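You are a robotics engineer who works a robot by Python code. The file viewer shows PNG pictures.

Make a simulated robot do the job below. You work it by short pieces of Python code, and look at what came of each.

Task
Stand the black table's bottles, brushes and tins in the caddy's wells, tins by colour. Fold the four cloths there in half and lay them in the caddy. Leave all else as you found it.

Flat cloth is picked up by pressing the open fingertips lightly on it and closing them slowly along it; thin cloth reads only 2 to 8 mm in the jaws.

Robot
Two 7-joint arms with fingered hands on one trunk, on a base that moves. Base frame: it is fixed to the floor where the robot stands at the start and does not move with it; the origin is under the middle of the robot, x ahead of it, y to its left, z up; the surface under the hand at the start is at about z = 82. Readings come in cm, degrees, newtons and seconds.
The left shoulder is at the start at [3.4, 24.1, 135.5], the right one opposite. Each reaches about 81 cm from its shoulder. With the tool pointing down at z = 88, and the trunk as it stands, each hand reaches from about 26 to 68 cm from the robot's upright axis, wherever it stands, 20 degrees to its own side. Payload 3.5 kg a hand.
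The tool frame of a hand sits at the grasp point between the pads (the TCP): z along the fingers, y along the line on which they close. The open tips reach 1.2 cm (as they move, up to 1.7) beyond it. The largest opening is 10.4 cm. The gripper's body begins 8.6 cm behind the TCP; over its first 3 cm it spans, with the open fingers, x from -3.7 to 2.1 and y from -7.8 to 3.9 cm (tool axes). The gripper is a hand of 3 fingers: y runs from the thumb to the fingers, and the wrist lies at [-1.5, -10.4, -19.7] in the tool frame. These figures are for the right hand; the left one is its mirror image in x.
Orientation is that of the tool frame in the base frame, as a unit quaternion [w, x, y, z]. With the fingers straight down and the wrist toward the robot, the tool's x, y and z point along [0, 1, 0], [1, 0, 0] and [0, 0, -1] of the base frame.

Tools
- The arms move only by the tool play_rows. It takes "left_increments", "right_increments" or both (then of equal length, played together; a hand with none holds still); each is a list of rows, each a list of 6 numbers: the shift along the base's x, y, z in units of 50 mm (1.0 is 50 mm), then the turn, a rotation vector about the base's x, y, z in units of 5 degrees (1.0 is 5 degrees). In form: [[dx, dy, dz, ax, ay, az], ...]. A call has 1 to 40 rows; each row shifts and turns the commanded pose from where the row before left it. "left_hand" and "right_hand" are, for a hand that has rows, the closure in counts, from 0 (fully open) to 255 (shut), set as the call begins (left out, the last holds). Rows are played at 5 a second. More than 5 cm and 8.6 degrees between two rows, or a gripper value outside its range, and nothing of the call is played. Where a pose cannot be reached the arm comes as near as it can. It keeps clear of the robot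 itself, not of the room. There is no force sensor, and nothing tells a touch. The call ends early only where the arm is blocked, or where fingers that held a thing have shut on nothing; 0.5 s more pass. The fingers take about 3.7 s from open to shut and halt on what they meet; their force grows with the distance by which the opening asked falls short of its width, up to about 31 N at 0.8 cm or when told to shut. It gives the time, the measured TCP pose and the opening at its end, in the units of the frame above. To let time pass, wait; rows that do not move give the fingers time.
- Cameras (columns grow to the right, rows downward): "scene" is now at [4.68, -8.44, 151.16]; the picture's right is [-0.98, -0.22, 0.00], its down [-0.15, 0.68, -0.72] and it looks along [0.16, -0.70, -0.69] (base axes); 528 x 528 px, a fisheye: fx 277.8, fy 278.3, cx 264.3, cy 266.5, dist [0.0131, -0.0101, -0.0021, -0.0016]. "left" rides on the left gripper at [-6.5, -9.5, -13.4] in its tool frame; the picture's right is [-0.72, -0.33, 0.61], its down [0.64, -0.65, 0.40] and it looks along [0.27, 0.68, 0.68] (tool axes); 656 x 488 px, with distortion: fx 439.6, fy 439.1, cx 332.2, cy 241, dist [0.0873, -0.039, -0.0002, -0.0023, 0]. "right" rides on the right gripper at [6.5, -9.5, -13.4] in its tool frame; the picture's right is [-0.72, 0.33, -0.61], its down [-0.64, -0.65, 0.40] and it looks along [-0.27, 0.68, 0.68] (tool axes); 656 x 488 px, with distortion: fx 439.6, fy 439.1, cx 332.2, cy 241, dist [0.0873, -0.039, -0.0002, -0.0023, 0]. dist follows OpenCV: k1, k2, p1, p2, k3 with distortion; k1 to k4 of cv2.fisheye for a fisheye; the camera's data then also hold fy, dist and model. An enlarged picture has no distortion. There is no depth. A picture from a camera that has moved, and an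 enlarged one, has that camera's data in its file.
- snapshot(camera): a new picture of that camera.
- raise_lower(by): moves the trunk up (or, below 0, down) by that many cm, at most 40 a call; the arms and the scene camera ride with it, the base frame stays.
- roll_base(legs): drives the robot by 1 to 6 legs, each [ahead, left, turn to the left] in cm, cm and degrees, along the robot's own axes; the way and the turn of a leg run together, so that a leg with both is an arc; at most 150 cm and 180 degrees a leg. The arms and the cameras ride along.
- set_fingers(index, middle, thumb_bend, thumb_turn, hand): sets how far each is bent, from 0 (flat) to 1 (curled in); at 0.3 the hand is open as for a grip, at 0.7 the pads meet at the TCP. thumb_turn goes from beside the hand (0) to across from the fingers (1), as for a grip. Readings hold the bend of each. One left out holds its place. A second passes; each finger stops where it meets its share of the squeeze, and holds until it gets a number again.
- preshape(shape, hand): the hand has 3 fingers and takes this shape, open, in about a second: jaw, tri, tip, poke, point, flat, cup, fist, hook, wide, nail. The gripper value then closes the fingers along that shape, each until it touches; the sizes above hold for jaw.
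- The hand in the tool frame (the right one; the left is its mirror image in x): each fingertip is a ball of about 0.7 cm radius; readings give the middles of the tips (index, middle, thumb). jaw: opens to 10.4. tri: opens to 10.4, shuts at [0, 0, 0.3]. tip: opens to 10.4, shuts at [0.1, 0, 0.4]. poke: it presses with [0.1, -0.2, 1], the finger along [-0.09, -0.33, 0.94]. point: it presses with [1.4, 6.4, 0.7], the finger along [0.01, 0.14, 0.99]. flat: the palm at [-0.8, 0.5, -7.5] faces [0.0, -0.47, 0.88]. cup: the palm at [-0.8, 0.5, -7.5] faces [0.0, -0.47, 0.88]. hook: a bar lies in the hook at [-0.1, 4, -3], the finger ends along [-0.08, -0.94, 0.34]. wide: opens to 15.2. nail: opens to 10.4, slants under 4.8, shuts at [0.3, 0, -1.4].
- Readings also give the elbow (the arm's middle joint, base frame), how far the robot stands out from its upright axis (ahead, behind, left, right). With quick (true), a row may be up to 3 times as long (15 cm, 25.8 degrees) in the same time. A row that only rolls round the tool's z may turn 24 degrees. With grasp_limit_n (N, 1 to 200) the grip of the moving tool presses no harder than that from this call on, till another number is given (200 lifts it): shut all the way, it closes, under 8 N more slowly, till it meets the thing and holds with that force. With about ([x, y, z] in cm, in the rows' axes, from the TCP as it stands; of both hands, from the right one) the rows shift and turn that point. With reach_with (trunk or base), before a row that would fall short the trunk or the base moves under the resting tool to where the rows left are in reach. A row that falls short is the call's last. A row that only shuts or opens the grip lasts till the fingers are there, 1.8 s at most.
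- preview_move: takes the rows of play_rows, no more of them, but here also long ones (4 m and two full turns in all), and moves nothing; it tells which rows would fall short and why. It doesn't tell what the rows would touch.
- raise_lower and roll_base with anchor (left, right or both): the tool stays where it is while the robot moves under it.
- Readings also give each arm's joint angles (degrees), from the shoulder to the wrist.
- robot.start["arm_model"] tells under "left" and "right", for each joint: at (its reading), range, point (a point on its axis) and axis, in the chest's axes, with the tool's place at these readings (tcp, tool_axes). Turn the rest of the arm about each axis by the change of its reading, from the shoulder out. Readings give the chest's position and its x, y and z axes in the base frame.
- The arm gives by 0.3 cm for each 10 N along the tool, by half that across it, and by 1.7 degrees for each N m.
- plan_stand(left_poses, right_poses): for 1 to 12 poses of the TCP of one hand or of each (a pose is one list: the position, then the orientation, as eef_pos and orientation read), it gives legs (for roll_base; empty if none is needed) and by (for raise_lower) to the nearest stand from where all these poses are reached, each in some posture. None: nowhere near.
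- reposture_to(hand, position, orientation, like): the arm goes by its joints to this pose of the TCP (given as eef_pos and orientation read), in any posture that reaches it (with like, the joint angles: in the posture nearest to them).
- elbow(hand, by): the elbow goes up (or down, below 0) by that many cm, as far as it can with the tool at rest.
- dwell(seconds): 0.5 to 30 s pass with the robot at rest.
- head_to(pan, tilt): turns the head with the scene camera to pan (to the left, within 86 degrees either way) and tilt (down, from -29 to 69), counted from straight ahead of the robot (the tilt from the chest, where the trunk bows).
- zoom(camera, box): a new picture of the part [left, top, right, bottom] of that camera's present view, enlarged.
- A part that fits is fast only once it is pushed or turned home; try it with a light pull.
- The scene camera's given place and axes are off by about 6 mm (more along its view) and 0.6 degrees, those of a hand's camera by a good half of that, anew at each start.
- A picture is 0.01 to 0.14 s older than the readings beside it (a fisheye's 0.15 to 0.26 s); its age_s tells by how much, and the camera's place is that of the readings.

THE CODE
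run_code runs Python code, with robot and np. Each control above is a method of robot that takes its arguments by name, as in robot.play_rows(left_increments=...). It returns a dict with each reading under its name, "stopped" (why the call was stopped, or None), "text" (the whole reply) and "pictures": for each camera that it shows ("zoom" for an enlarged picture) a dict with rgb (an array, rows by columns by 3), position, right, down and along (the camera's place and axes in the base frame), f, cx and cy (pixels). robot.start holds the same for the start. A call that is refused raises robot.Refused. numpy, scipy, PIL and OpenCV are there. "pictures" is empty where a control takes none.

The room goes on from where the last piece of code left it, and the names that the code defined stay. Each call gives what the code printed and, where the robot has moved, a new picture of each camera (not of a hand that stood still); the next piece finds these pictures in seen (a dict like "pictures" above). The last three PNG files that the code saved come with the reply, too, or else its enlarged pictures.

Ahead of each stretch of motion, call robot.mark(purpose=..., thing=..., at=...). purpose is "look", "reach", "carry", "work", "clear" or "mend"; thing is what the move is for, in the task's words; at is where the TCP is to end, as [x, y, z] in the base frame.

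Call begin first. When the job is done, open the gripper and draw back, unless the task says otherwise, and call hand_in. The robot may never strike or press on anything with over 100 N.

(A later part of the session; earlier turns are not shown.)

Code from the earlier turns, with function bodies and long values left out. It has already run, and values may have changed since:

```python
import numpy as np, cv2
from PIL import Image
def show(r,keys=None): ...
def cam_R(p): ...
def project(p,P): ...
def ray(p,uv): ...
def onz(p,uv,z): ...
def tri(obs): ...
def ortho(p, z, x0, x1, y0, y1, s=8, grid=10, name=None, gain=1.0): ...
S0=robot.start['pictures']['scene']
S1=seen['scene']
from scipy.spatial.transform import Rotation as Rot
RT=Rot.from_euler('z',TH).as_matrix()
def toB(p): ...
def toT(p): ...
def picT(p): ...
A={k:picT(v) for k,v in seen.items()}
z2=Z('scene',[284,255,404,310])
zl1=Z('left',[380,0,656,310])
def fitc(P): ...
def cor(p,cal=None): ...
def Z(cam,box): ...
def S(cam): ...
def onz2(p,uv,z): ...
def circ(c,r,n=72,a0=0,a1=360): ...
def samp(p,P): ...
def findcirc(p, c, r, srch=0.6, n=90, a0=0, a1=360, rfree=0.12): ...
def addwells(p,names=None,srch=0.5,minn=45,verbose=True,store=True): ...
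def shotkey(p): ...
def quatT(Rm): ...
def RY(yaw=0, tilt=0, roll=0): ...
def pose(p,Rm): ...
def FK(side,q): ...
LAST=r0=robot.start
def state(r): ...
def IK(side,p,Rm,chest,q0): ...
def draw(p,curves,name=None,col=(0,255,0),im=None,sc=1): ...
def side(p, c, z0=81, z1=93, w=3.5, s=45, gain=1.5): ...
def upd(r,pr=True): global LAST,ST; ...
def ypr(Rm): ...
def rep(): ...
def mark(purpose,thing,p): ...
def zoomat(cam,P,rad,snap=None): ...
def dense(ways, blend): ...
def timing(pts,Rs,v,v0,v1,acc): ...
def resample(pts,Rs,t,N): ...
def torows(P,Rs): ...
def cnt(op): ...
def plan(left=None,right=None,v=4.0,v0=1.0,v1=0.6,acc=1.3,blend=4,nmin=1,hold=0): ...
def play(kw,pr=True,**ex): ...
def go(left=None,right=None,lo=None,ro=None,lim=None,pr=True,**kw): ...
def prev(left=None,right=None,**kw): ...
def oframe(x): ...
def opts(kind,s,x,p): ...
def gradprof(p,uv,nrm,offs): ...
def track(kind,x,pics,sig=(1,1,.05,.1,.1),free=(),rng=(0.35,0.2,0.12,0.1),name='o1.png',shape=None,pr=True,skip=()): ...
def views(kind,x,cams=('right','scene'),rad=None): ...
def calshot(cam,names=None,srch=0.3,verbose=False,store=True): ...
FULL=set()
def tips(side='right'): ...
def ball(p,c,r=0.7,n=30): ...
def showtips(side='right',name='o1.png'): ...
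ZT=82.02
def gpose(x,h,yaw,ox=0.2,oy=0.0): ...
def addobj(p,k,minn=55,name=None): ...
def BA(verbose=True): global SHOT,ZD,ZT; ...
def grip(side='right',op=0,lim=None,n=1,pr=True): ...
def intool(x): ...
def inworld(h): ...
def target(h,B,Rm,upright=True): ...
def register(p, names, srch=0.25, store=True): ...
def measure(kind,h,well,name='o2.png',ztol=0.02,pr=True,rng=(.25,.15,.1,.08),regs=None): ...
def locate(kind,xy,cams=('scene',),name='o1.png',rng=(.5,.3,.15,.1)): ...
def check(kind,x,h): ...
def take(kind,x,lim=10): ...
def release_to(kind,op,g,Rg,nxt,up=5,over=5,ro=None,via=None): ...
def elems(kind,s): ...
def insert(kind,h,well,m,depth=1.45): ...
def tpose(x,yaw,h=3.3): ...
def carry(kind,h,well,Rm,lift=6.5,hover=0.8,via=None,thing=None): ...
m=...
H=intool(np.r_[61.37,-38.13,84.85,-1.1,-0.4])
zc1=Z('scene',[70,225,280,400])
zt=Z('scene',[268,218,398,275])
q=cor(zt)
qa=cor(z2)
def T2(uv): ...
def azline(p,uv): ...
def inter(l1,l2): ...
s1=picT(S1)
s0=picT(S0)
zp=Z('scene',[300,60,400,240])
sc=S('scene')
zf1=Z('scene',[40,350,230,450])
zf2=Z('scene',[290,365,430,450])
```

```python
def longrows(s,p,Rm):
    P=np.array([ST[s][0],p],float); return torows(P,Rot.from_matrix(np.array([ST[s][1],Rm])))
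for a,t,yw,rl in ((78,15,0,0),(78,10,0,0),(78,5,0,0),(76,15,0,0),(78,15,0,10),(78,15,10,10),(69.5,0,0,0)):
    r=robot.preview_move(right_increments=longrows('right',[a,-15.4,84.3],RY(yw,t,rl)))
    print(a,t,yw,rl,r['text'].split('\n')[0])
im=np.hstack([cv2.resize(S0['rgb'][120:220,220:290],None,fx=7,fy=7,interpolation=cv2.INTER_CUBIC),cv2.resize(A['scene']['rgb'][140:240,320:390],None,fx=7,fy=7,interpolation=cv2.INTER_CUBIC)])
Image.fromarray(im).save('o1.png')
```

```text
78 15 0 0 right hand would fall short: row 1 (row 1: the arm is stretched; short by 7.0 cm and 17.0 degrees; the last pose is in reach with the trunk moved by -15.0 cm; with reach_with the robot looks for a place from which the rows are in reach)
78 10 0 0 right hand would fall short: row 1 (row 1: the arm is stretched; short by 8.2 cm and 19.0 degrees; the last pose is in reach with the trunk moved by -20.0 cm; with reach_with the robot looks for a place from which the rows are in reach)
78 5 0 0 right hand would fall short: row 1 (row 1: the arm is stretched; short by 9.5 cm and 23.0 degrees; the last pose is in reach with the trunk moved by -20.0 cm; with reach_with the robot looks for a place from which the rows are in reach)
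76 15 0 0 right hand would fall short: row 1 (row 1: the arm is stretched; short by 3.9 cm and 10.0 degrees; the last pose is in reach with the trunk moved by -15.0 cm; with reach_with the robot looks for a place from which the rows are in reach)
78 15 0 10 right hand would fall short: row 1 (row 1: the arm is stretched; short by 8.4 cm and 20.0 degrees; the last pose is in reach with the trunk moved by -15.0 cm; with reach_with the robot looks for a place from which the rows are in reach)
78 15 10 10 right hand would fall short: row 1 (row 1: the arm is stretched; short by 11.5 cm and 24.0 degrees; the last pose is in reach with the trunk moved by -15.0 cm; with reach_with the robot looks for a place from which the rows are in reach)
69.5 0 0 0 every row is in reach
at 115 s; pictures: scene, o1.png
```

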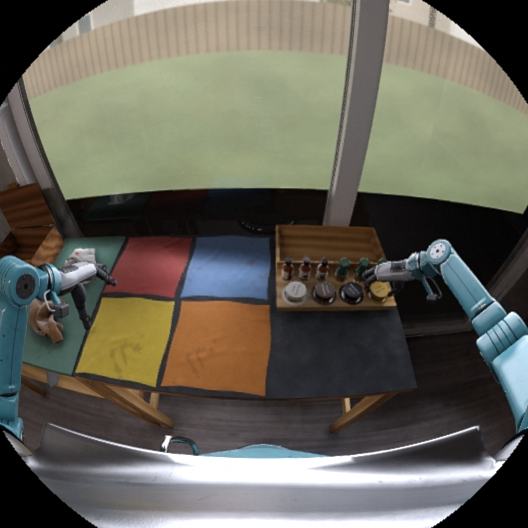

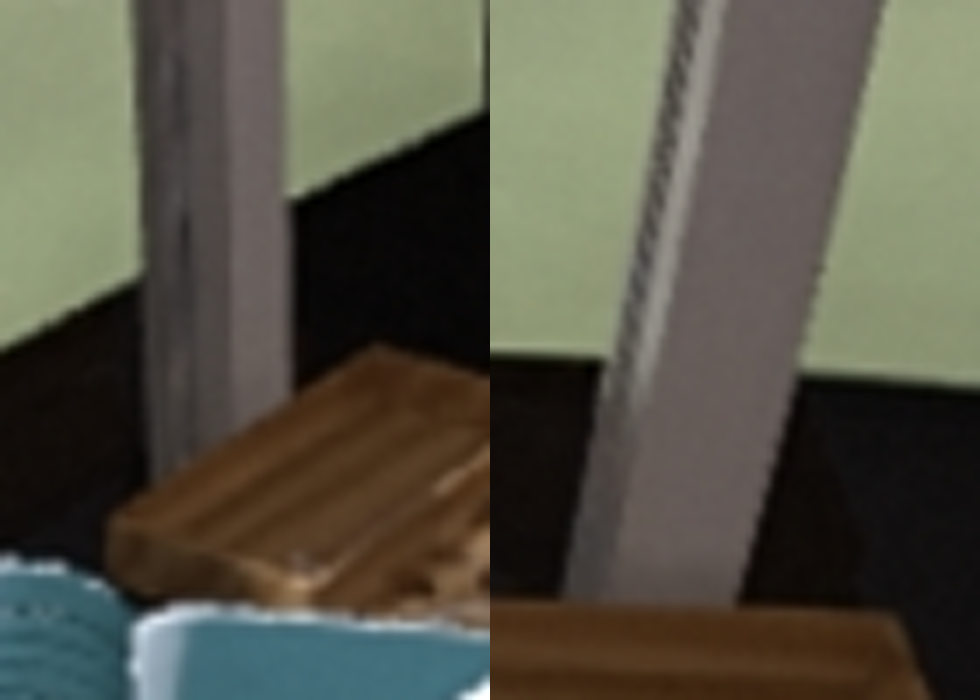

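```python
print(inter(azline(cor(s0),(251.8,155.2)),azline(cor(A['scene']),(343.4,189.5))),inter(azline(cor(s0),(261.1,155.2)),azline(cor(A['scene']),(364.5,189.5))))
z=cor(zoomat('scene',tips(),1.5)); z['rgb']=(255*(z['rgb']/255.)**0.6).astype(np.uint8)
draw(z,[ball(z,t) for t in tips()],'o1.png',sc=2)
def px(u,v,s=15,x1=94,y1=50): return [x1-v/s,y1-u/s]
CL={'orange':[px(463,881),px(837,897),px(857,519),px(483,504)],'yellow':[px(69,880),px(443,886),px(455,508),px(81,503)],
    'blue':[px(473,485),px(848,491),px(859,114),px(485,105)],'red':[px(71,473),px(446,489),px(464,111),px(92,97)]}
for k,v in CL.items(): print(k,np.round(v,1).tolist())
def chest_at(a,l,z):
    pt=2.24+(135.55-z)*0.265; return np.array([a+0.63*pt,l,z]),Rot.from_euler('y',pt,degrees=True).as_matrix()
qr=np.array([15,45,-35,120,40,-65,5.]); ql=np.array([15,45,35,120,-40,-65,-5.])
print(LAST['left_joint angles'])
for base,pts in (((5.2,-5.4),[(47.7,6,83,0),(47.7,6,97,0),(62,6,104,0)]),((10,6),[(47.7,6,83,0),(47.7,6,97,0),(60,6,104,0),(74.3,6,83,0),(74.3,6,102,0)]),((10,-25),[(73,-26.5,103,0),(82.5,-26.5,84,5)])):
    ch=chest_at(base[0],base[1],110.6)
    for a,l,z,t in pts:
        o=[]
        for s,dl,q0 in (('left',10,np.array(LAST['left_joint angles'])),('right',-10,qr)):
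            q,e,P=IK(s,[a,l+dl,z],RY(0,t),ch,q0); o.append((round(e,1),np.round(q).tolist(),np.round(P[3]).tolist()))
        print(base,(a,l,z),o)
```

```text
[ 89.4 -27.3] [ 88.7 -34.5]
orange [[35.3, 19.1], [34.2, -5.8], [59.4, -7.1], [60.4, 17.8]]
yellow [[35.3, 45.4], [34.9, 20.5], [60.1, 19.7], [60.5, 44.6]]
blue [[61.7, 18.5], [61.3, -6.5], [86.4, -7.3], [87.0, 17.7]]
red [[62.5, 45.3], [61.4, 20.3], [86.6, 19.1], [87.5, 43.9]]
[1.6, 41.0, 11.2, 125.3, 44.7, -84.1, 6.6]
(5.2, -5.4) (47.7, 6, 83) [(0.0, [20.0, 23.0, -15.0, 139.0, 14.0, -108.0, 28.0], [21.0, 30.0, 83.0]), (0.0, [62.0, 10.0, -73.0, 117.0, 20.0, -112.0, 80.0], [38.0, -32.0, 93.0])]
(5.2, -5.4) (47.7, 6, 97) [(0.0, [68.0, 49.0, -38.0, 140.0, 58.0, -112.0, 65.0], [32.0, 40.0, 101.0]), (0.0, [96.0, 10.0, -75.0, 118.0, 57.0, -112.0, 96.0], [43.0, -32.0, 110.0])]
(5.2, -5.4) (62, 6, 104) [(0.0, [79.0, 30.0, -33.0, 102.0, 45.0, -112.0, 38.0], [39.0, 32.0, 104.0]), (0.0, [89.0, -3.0, -48.0, 82.0, 31.0, -112.0, 53.0], [43.0, -26.0, 107.0])]
(10, 6) (47.7, 6, 83) [(0.2, [60.0, 32.0, -73.0, 141.0, 25.0, -112.0, 84.0], [39.0, 44.0, 94.0]), (0.3, [60.0, 32.0, -73.0, 141.0, 25.0, -112.0, 84.0], [39.0, -32.0, 94.0])]
(10, 6) (47.7, 6, 97) [(0.4, [98.0, 32.0, -72.0, 141.0, 67.0, -112.0, 100.0], [45.0, 44.0, 111.0]), (0.4, [98.0, 32.0, -72.0, 141.0, 67.0, -112.0, 100.0], [45.0, -32.0, 111.0])]
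(10, 6) (60, 6, 104) [(0.0, [94.0, 26.0, -57.0, 113.0, 58.0, -112.0, 69.0], [46.0, 41.0, 110.0]), (0.0, [94.0, 26.0, -57.0, 113.0, 58.0, -112.0, 69.0], [46.0, -29.0, 110.0])]
(10, 6) (74.3, 6, 83) [(0.0, [55.0, -0.0, -24.0, 79.0, 3.0, -87.0, 24.0], [41.0, 29.0, 91.0]), (0.0, [60.0, 8.0, -38.0, 79.0, 15.0, -85.0, 35.0], [42.0, -21.0, 93.0])]
(10, 6) (74.3, 6, 102) [(0.0, [79.0, -1.0, -23.0, 76.0, 12.0, -106.0, 24.0], [47.0, 28.0, 102.0]), (0.0, [83.0, 7.0, -36.0, 76.0, 26.0, -103.0, 34.0], [47.0, -20.0, 104.0])]
(10, -25) (73, -26.5, 103) [(0.0, [79.0, -3.0, -24.0, 78.0, 11.0, -109.0, 26.0], [47.0, -4.0, 103.0]), (0.0, [83.0, 9.0, -35.0, 81.0, 28.0, -106.0, 34.0], [47.0, -52.0, 104.0])]
(10, -25) (82.5, -26.5, 84) [(0.0, [68.0, -6.0, -23.0, 49.0, 1.0, -68.0, 23.0], [45.0, -5.0, 97.0]), (0.0, [71.0, 4.0, -39.0, 53.0, 17.0, -67.0, 30.0], [45.0, -49.0, 98.0])]
at 115 s; pictures: o1.png
```

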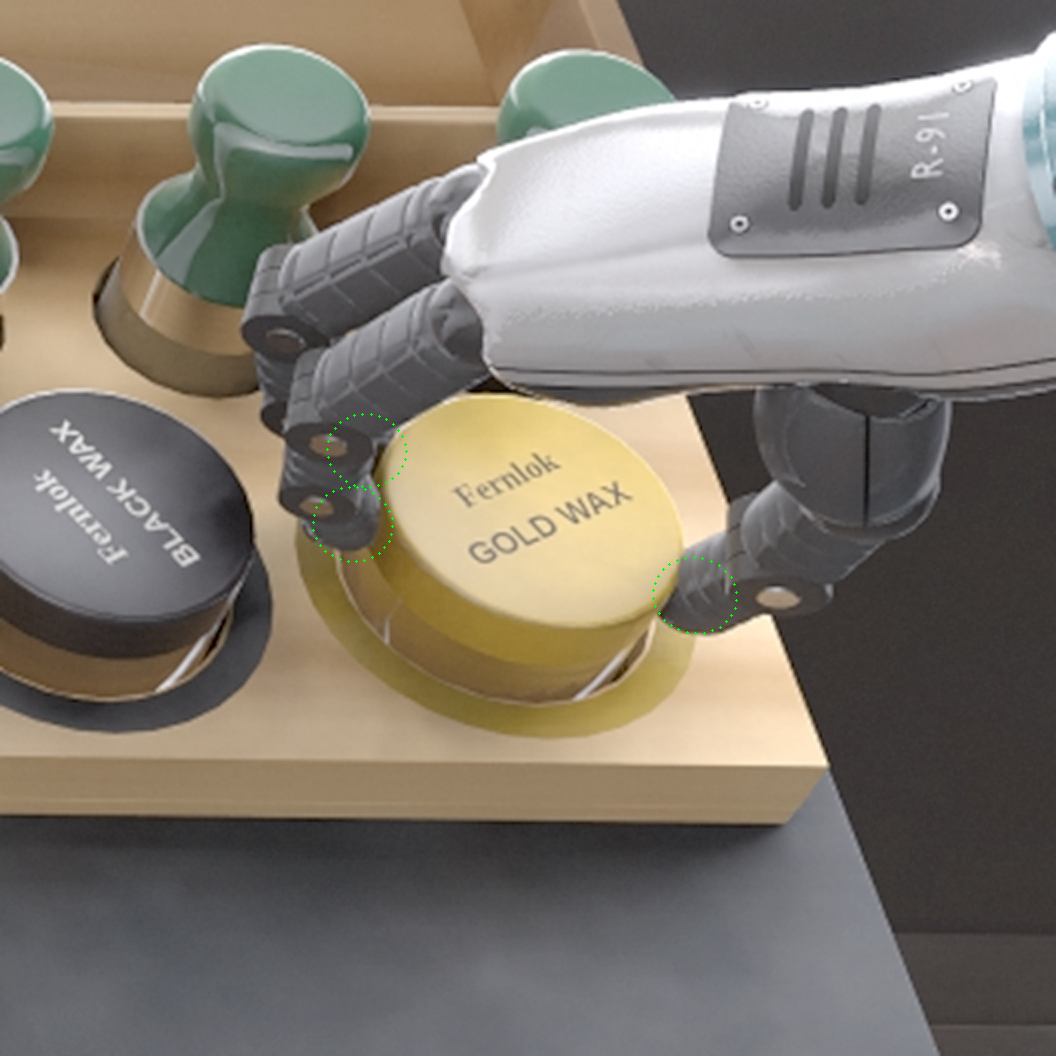

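```python
FULL.add('gold')
p,Rm=ST['right']
PL=np.array([47.9,15.55]); PR=np.array([47.1,-4.45]); Rc=RY(-2.3)
L=[(np.r_[PL+[0,3],91],RY(-4)),(np.r_[PL,ZT+1.9],Rc)]
Rr=[(p+[0,0,6],Rm),(np.array([53,-27,92.5]),RY(45,0,-6)),(np.r_[PR-[0,1],89],Rc),(np.r_[PR,ZT+1.9],Rc)]
kw=plan(L,Rr,blend=3,v=3.5,v1=0.4,hold=2); print(len(kw['left_increments']))
t=robot.preview_move(**kw)['text']; print(t)
if 'short' not in t:
    mark('clear','gold tin',p+[0,0,6]); grip('right',6.0,pr=False)
    mark('reach','orange cloth',np.r_[PR,ZT+1])
    play({k:v[:3] for k,v in kw.items()},pr=False,left_hand=cnt(4.0))
    print(np.round(ST['right'][0],1))
    play({k:v[3:] for k,v in kw.items()},left_hand=cnt(4.0),right_hand=cnt(4.0))
    print(LAST['left_fingertips'],LAST['right_fingertips'])
```

```text
19
every row is in reach
left fingertips at the last pose, as now bent (base frame): [[19.8, -82.1, 83.5], [20.5, -80.6, 83.4], [9.2, -77.0, 83.6]]
right fingertips at the last pose, as now bent (base frame): [[9.8, -98.3, 83.4], [9.1, -99.9, 83.4], [3.8, -96.5, 83.5]]
[ 59.5 -36.1  91.9]
t 120.7 stopped: None
  left [47.92 15.47 83.81] [-2.1 -0.1  0.1] open 3.92 elbow [ 11.  27. 101.] [1.7, 17.4, -17.3, 107.7, 3.4, -65.5, 21.2]
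  right [47.1  -4.48 83.84] [-2.3 -0.2  0.1] open 4.03 elbow [ 20. -28. 102.] [20.4, 1.4, -53.5, 90.0, -16.1, -78.3, 57.4]
  chest [  7.45  -5.36 130.58] pitch 3.5 base [ 5.2 -5.6] -20.8 out [49.0, 24.0, 39.0, 31.0]
[[-0.56, 2.74, 0.42], [1.09, 2.61, 0.3], [-0.01, -2.79, 0.25]] [[0.6, 2.76, 0.41], [-1.08, 2.69, 0.38], [0.02, -2.84, 0.29]]
at 121 s; pictures: scene, right, left
```

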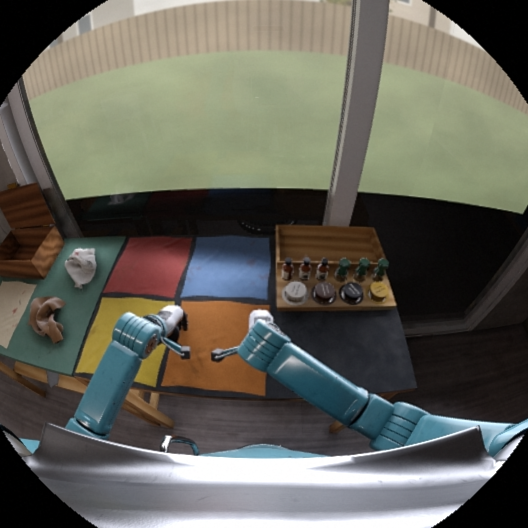

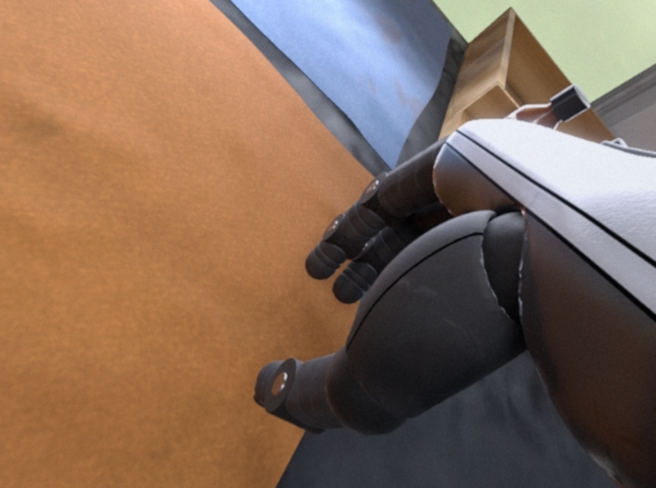

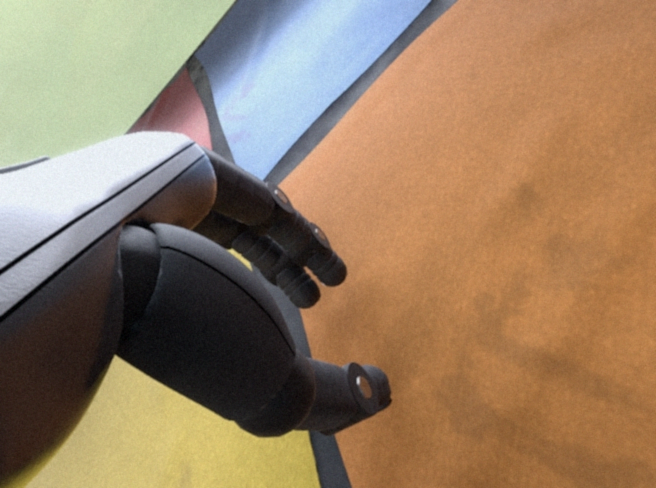

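```python
def dmove(dl=None,dr=None,n=2,hold=2,pr=True,**ex):
    kw={}
    for s,d in (('left',dl),('right',dr)):
        if d is not None: kw[s+'_increments']=[list(np.array(d,float)@RT.T/5/n)+[0.,0.,0.]]*n+[[0.]*6]*hold
    r=play(kw,pr=False,**ex)
    if pr: brief()
    return r
def brief():
    for s in ('left','right'): print(s,np.round(ST[s][0],2),ypr(ST[s][1]),'open',LAST[s+'_opening'],LAST[s+'_fingertips'],LAST[s+'_bend'])
    print('t',LAST['t'],LAST['stopped'])
brief()
dmove([0,0,-0.8],[0,0,-0.83],n=3)
```

```text
left [47.92 15.47 83.81] [-2.1 -0.1  0.1] open 3.92 [[-0.56, 2.74, 0.42], [1.09, 2.61, 0.3], [-0.01, -2.79, 0.25]] [0.55, 0.55, 0.56, 1.0]
right [47.1  -4.48 83.84] [-2.3 -0.2  0.1] open 4.03 [[0.6, 2.76, 0.41], [-1.08, 2.69, 0.38], [0.02, -2.84, 0.29]] [0.55, 0.54, 0.55, 1.0]
t 120.7 None
left [47.91 15.51 83.23] [-2.1 -0.1  0.1] open 3.95 [[-0.56, 2.74, 0.42], [1.09, 2.61, 0.3], [-0.01, -2.79, 0.25]] [0.55, 0.55, 0.56, 1.0]
right [47.15 -4.49 83.19] [-2.3 -0.1  0.1] open 4.03 [[0.6, 2.76, 0.41], [-1.08, 2.69, 0.38], [0.02, -2.84, 0.29]] [0.55, 0.55, 0.55, 1.0]
t 121.8 None
at 122 s; pictures: scene, right, left
```

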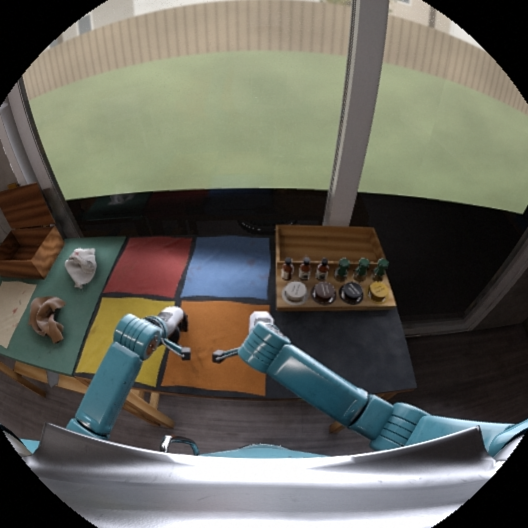

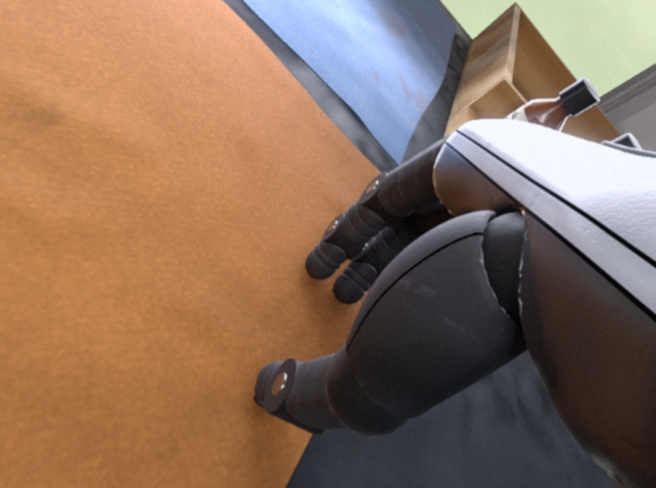

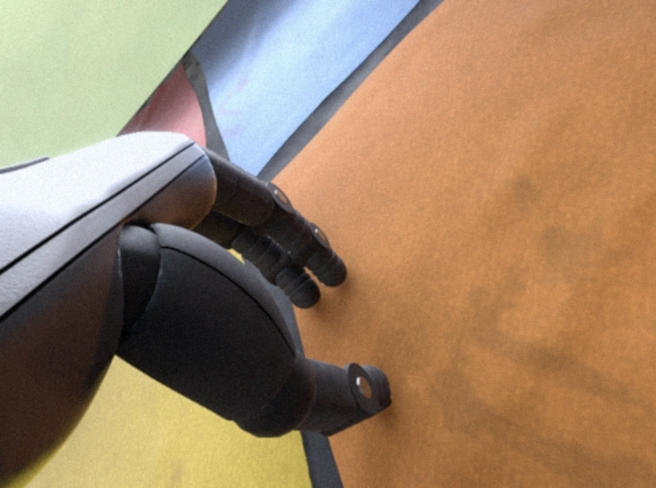

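```python
mark('work','orange cloth',ST['right'][0])
r=play({'left_increments':[[0.]*6]*12,'right_increments':[[0.]*6]*12},pr=False,left_hand=255,right_hand=255,grasp_limit_n=7)
brief()
def hz(name='o1.png',box=(200,200,456,440),g=0.7):
    a=Z('left',[656-box[2],box[1],656-box[0],box[3]]); b=Z('right',box)
    Image.fromarray((255*(np.hstack([a['rgb'],b['rgb']])/255.)**g).astype(np.uint8)).save(name)
hz()
```

```text
left [47.99 15.47 83.23] [-2.1  0.1  0.1] open 0.0 [[-0.54, 0.77, 0.36], [1.1, 0.19, 0.41], [-0.01, -0.15, 0.16]] [0.7, 0.71, 0.7, 1.0]
right [47.1  -4.42 83.14] [-2.2 -0.1  0.2] open 0.17 [[0.45, 0.74, 0.37], [-1.08, 0.83, 0.29], [-0.04, -0.52, 0.27]] [0.7, 0.7, 0.7, 1.0]
t 127.2 None
at 128 s; pictures: scene, right, left, o1.png
```

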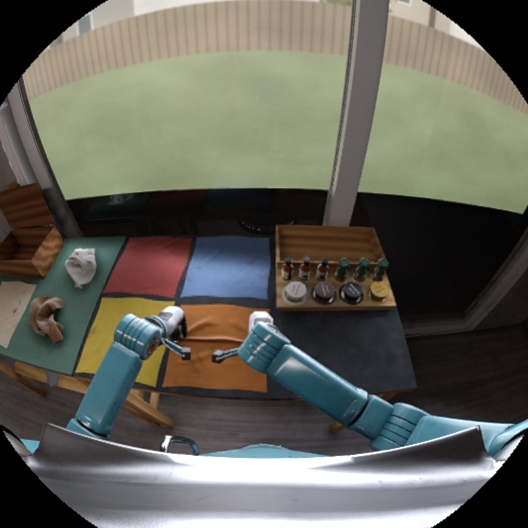

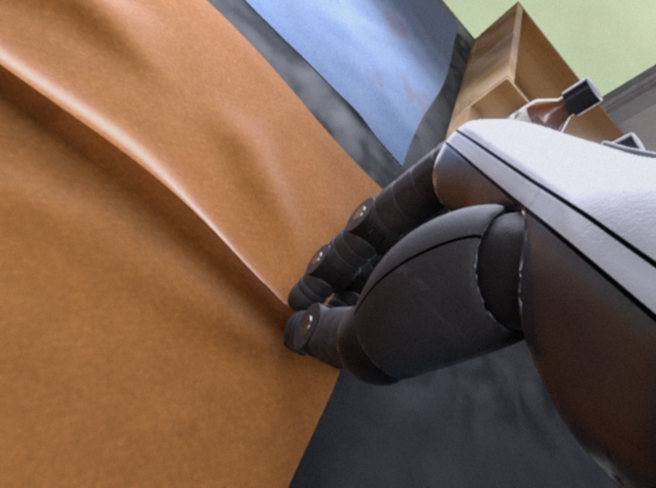

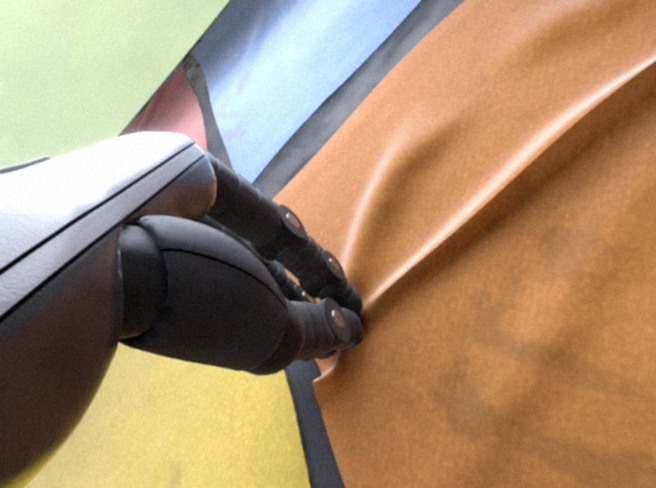

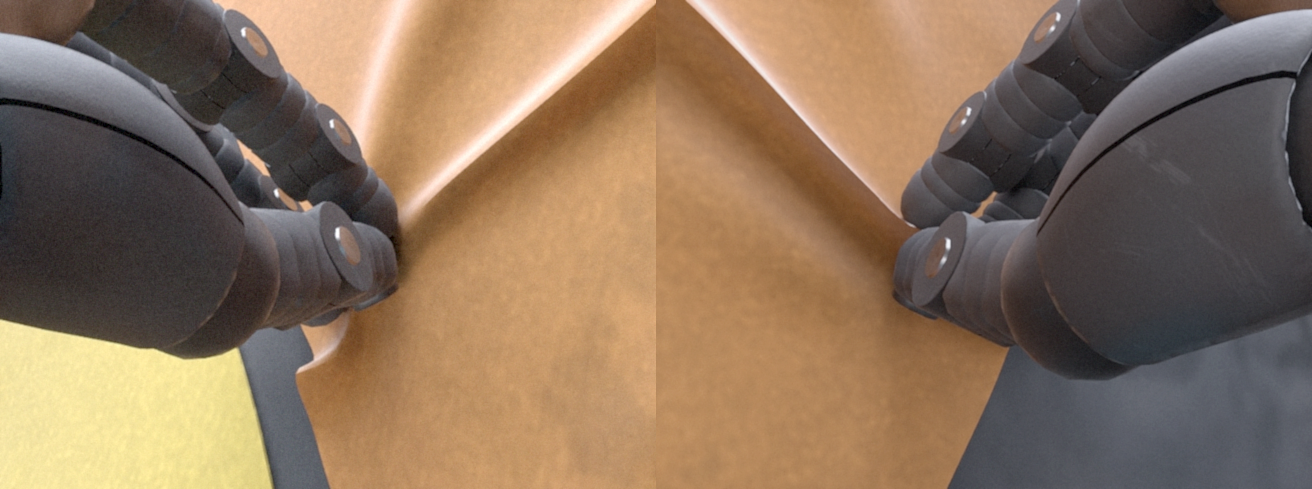

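```python
zc2=Z('scene',[150,285,290,405])
ortho(cor(zc2),ZT+0.15,30,66,-12,24,s=25,grid=2,name='o1.png',gain=1.3)
a=ortho(cor(S('left')),ZT+0.15,36,66,-2,24,s=22,grid=2,gain=1.3); b=ortho(cor(S('right')),ZT+0.15,36,66,-12,14,s=22,grid=2,gain=1.3)
Image.fromarray(np.hstack([a,b])).save('o2.png')
```

```text
at 129 s; pictures: o1.png, o2.png
```

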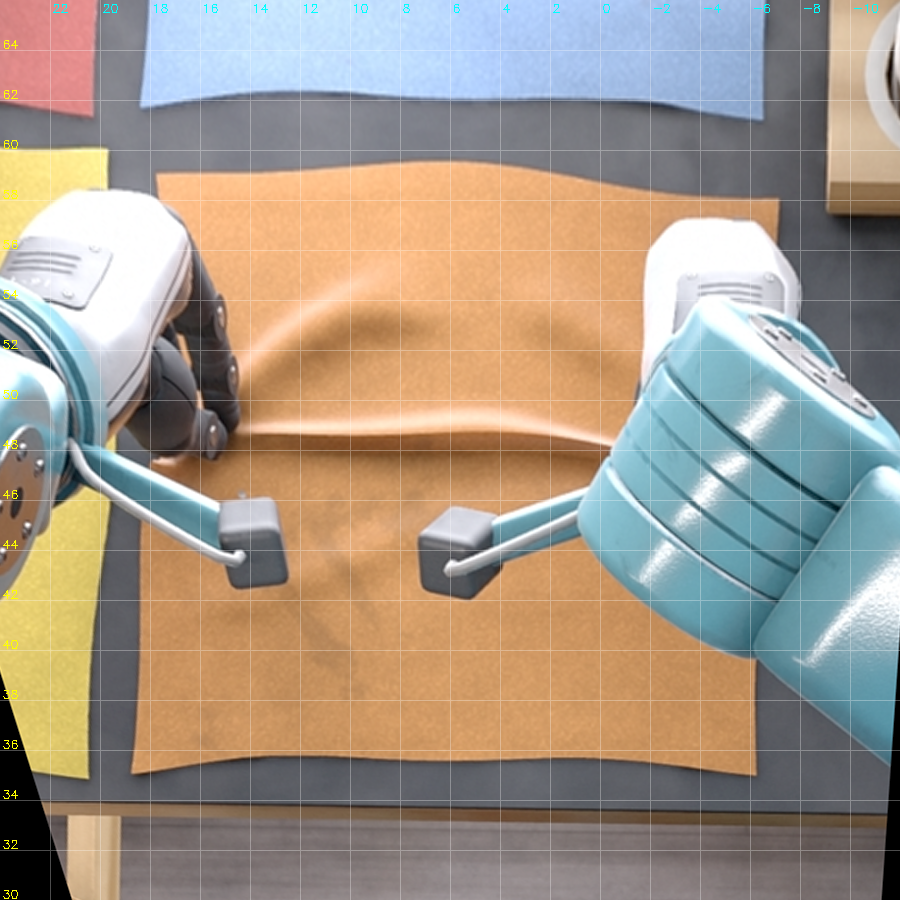

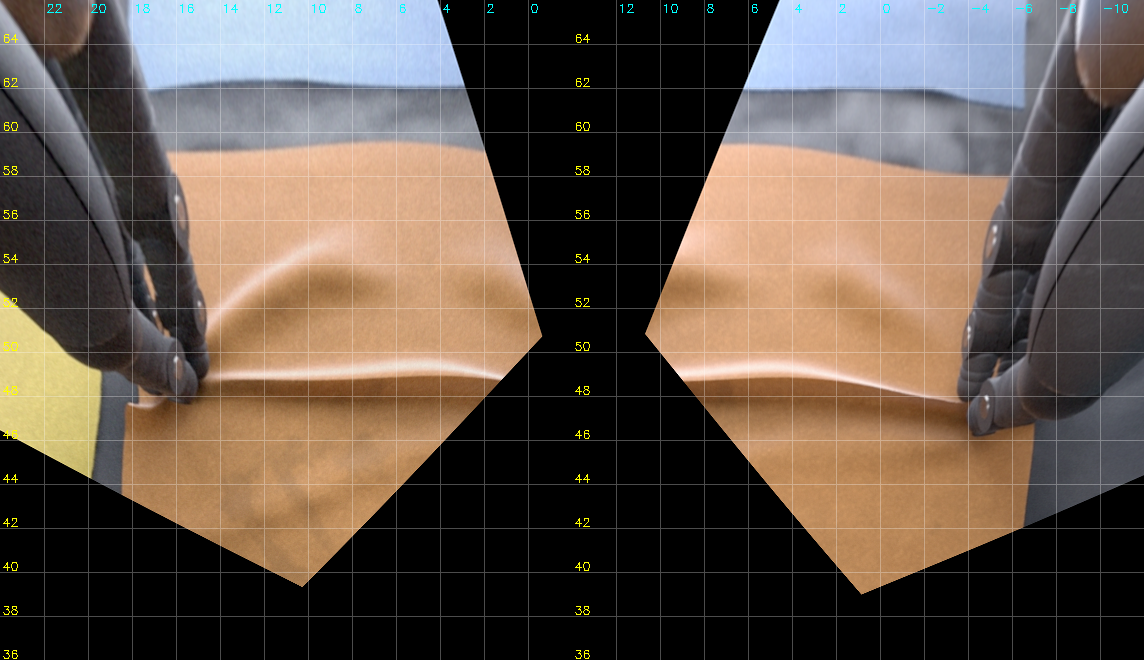

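```python
mark('work','orange cloth',ST['right'][0]+[0,0,14])
dmove([0,0,4],[0,0,4],n=5,hold=1,left_hand=255,right_hand=255,grasp_limit_n=15)
hz()
```

```text
left [47.9  15.53 87.02] [-2.1 -0.1  0.1] open 0.0 [[-0.68, 0.91, 0.41], [1.08, 0.21, 0.34], [-0.14, -0.21, 0.1]] [0.69, 0.72, 0.72, 1.0]
right [47.11 -4.53 87.02] [-2.3 -0.2  0.1] open 0.03 [[0.7, 0.67, 0.26], [-1.08, 0.83, 0.29], [-0.07, -0.18, 0.19]] [0.7, 0.7, 0.7, 1.0]
t 130.4 None
at 130 s; pictures: scene, right, left, o1.png
```

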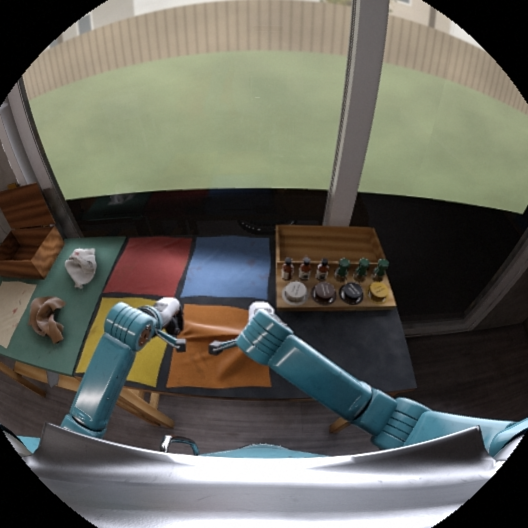

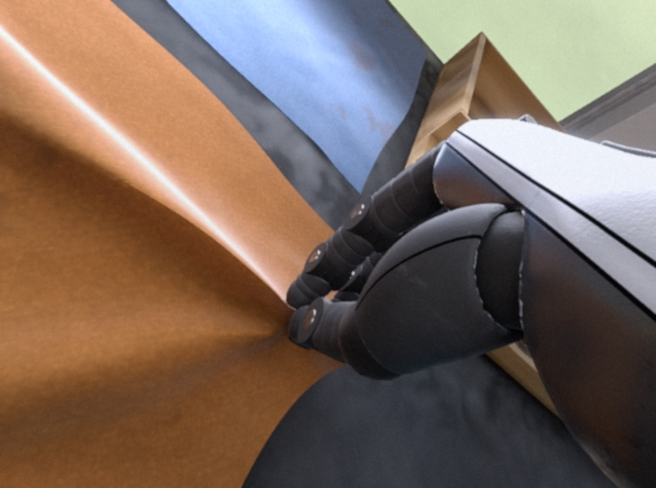

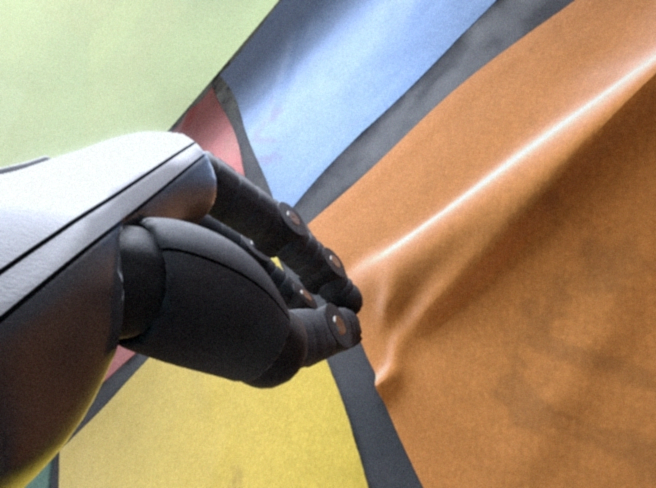

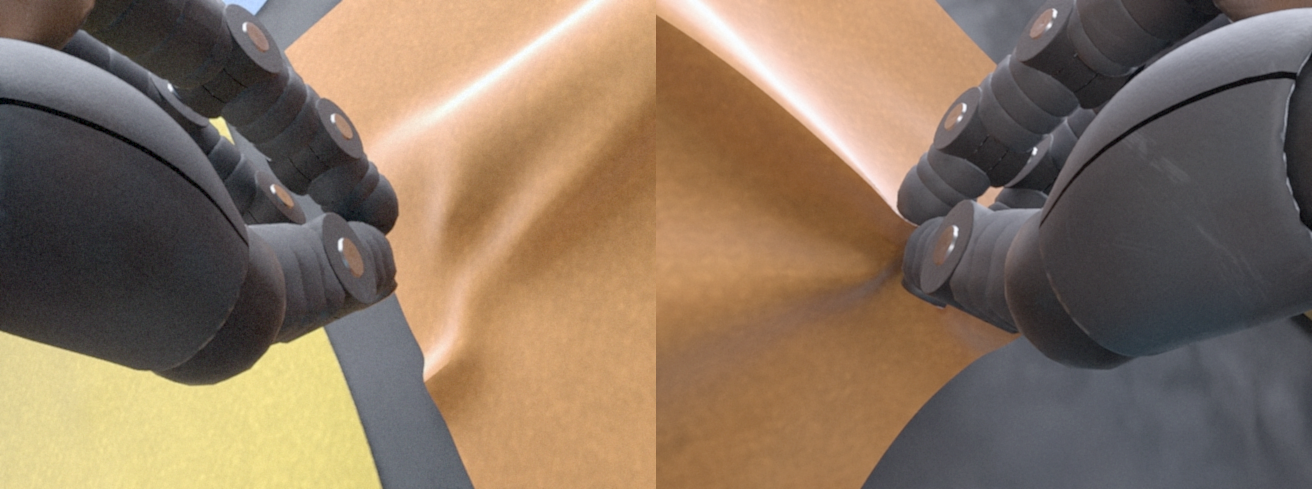

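```python
mark('mend','orange cloth',np.r_[PR,84.0])
go([(np.r_[PL-[0.6,0.3],84.2],RY(-2.3,-2.0))],[(np.r_[PR,84.2],RY(-2.3,-1.4))],v=1.2,v1=.4,lo=6.0,pr=False)
play({'left_increments':[[0.]*6]*10,'right_increments':[[0.]*6]*10},pr=False,left_hand=cnt(6.0),right_hand=cnt(6.0))
brief()
def clothview(box,x0,x1,y0,y1,z=None,s=25,name='o1.png'):
    z=z or ZT+0.15
    ortho(cor(Z('scene',box)),z,x0,x1,y0,y1,s=s,grid=2,name=name,gain=1.3)
clothview([150,285,290,405],30,66,-12,24)
a=ortho(cor(S('left')),ZT+0.15,36,66,-2,24,s=22,grid=2,gain=1.3); b=ortho(cor(S('right')),ZT+0.15,36,66,-12,14,s=22,grid=2,gain=1.3)
Image.fromarray(np.hstack([a,b])).save('o2.png')
```

```text
left [47.33 15.26 84.19] [-2.1 -1.8  0.1] open 5.92 [[-0.71, 3.74, 0.41], [1.02, 3.68, 0.4], [0.04, -3.76, 0.33]] [0.47, 0.47, 0.48, 1.0]
right [47.08 -4.4  84.17] [-2.3 -1.1  0. ] open 5.88 [[0.58, 3.7, 0.34], [-1.07, 3.75, 0.43], [0.0, -3.81, 0.31]] [0.47, 0.47, 0.48, 1.0]
t 134.5 None
at 135 s; pictures: scene, right, left, o1.png, o2.png
```

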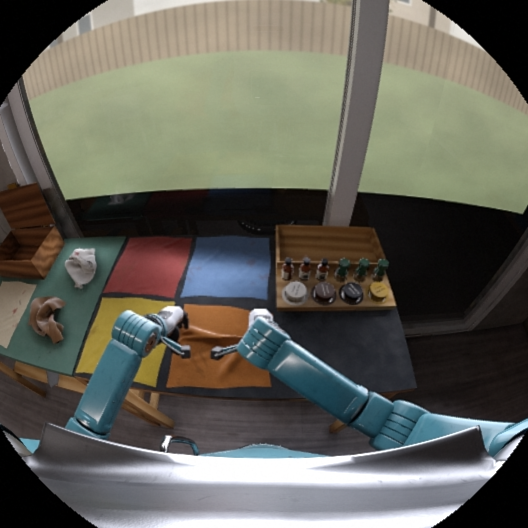

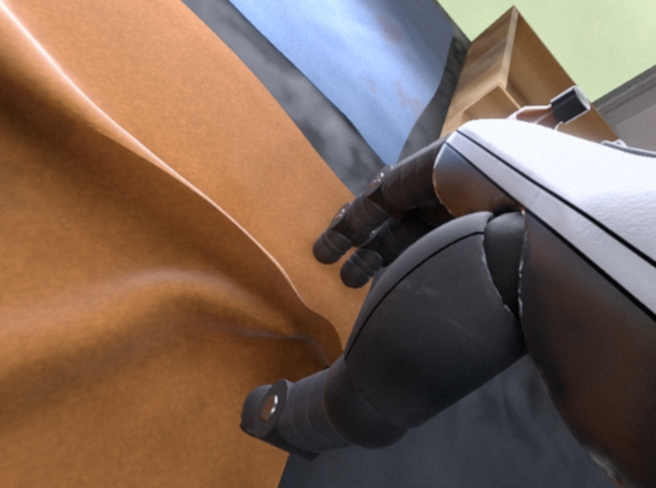

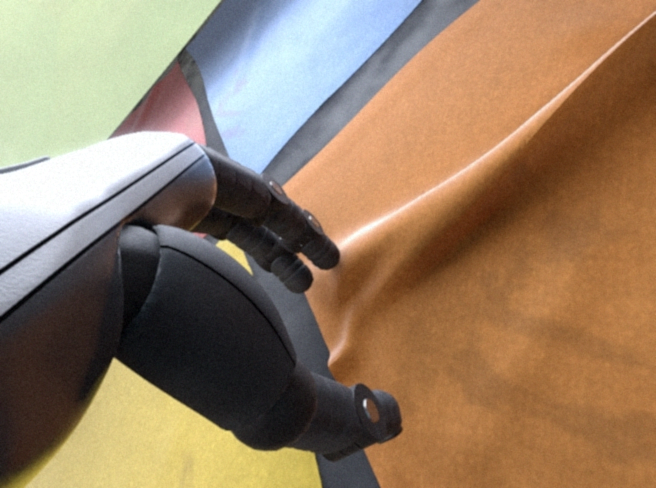

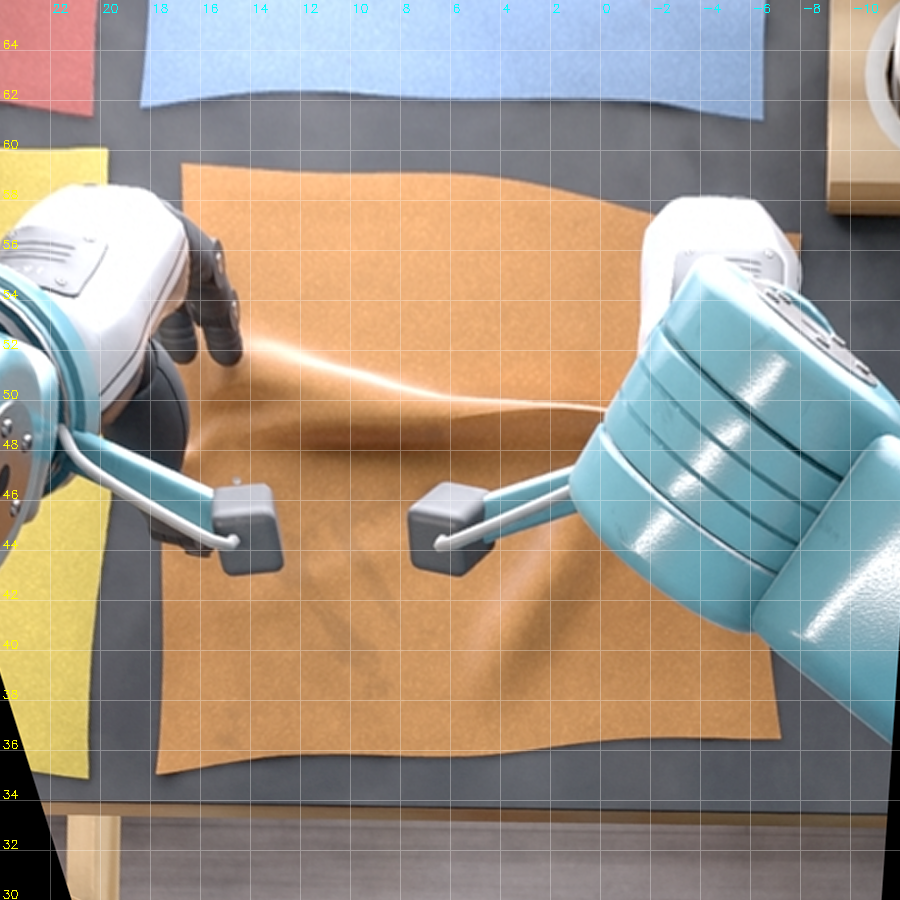

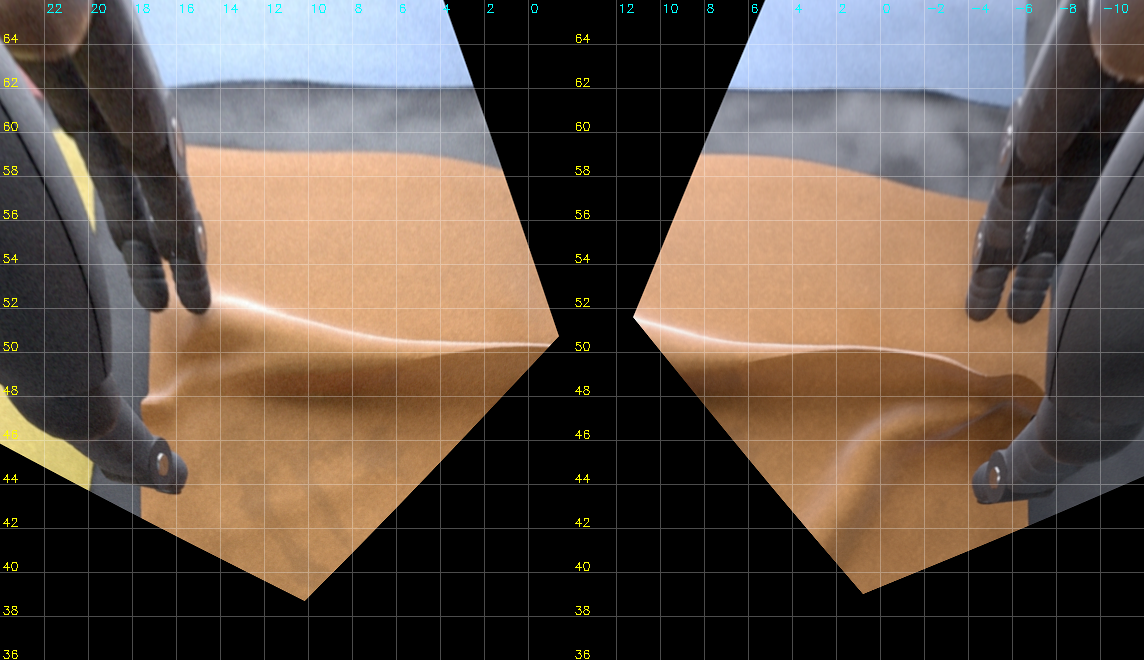

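```python
PL=np.array([47.35,14.45]); PR=np.array([46.75,-4.75])
mark('mend','orange cloth',np.r_[PR,83])
go([(np.r_[PL,83.9],RY(-2,-2.0)),np.r_[PL,82.85]],[(np.r_[PR,83.9],RY(-2,-1.6)),np.r_[PR,82.87]],v=0.6,v0=.4,v1=.3,blend=.3,nmin=6,hold=2,lo=6.0,ro=3.4,pr=False)
brief(); hz()
```

```text
left [47.44 14.42 83.28] [-2.  -1.2  0.1] open 5.95 [[-0.71, 3.74, 0.41], [1.13, 3.73, 0.33], [0.04, -3.76, 0.33]] [0.47, 0.47, 0.47, 1.0]
right [46.78 -4.77 83.23] [-2.1 -1.5  0. ] open 3.39 [[0.59, 2.23, 0.4], [-1.15, 2.38, 0.45], [-0.04, -2.52, 0.32]] [0.58, 0.57, 0.57, 1.0]
t 136.6 None
at 137 s; pictures: scene, right, left, o1.png
```

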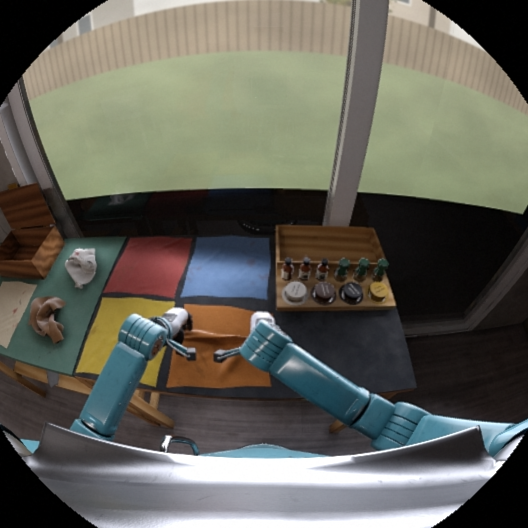

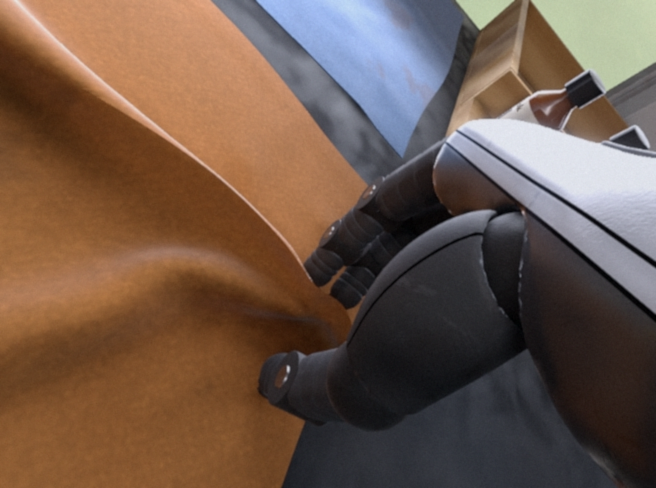

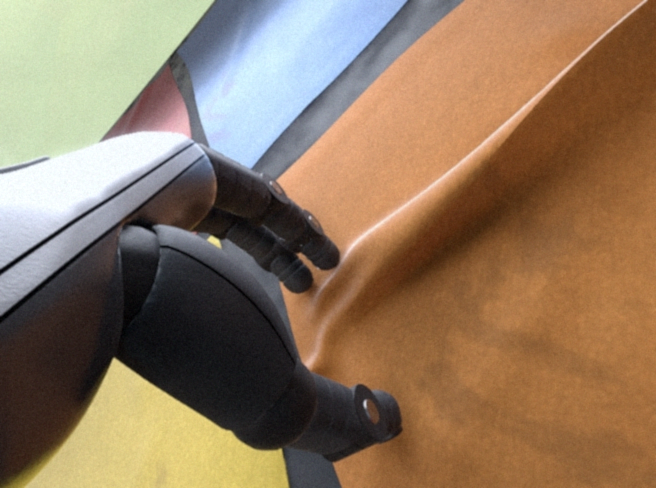

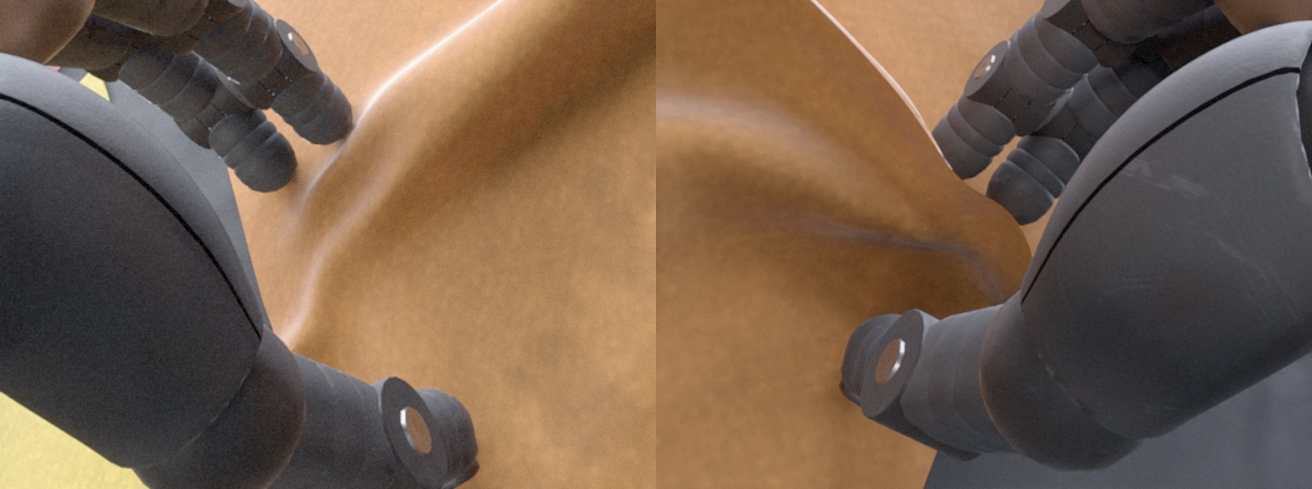

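```python
mark('work','orange cloth',ST['right'][0])
r=play({'left_increments':[[0.]*6]*3,'right_increments':[[0.]*6]*3},pr=False,left_hand=255,right_hand=255,grasp_limit_n=7.5)
brief(); hz('o2.png')
clothview([150,285,290,405],30,66,-12,24)
```

```text
left [47.63 14.39 83.26] [-2.  -1.2  0. ] open 1.82 [[-0.64, 2.91, 0.37], [1.02, 2.7, 0.3], [-0.1, 0.89, -0.02]] [0.53, 0.55, 0.72, 1.0]
right [47.06 -4.73 83.31] [-1.9 -1.4 -0. ] open 0.0 [[0.61, 1.02, 0.45], [-1.12, 0.28, 0.43], [0.08, -0.27, 0.36]] [0.67, 0.71, 0.7, 1.0]
t 140.8 None
at 141 s; pictures: scene, right, left, o2.png, o1.png
```

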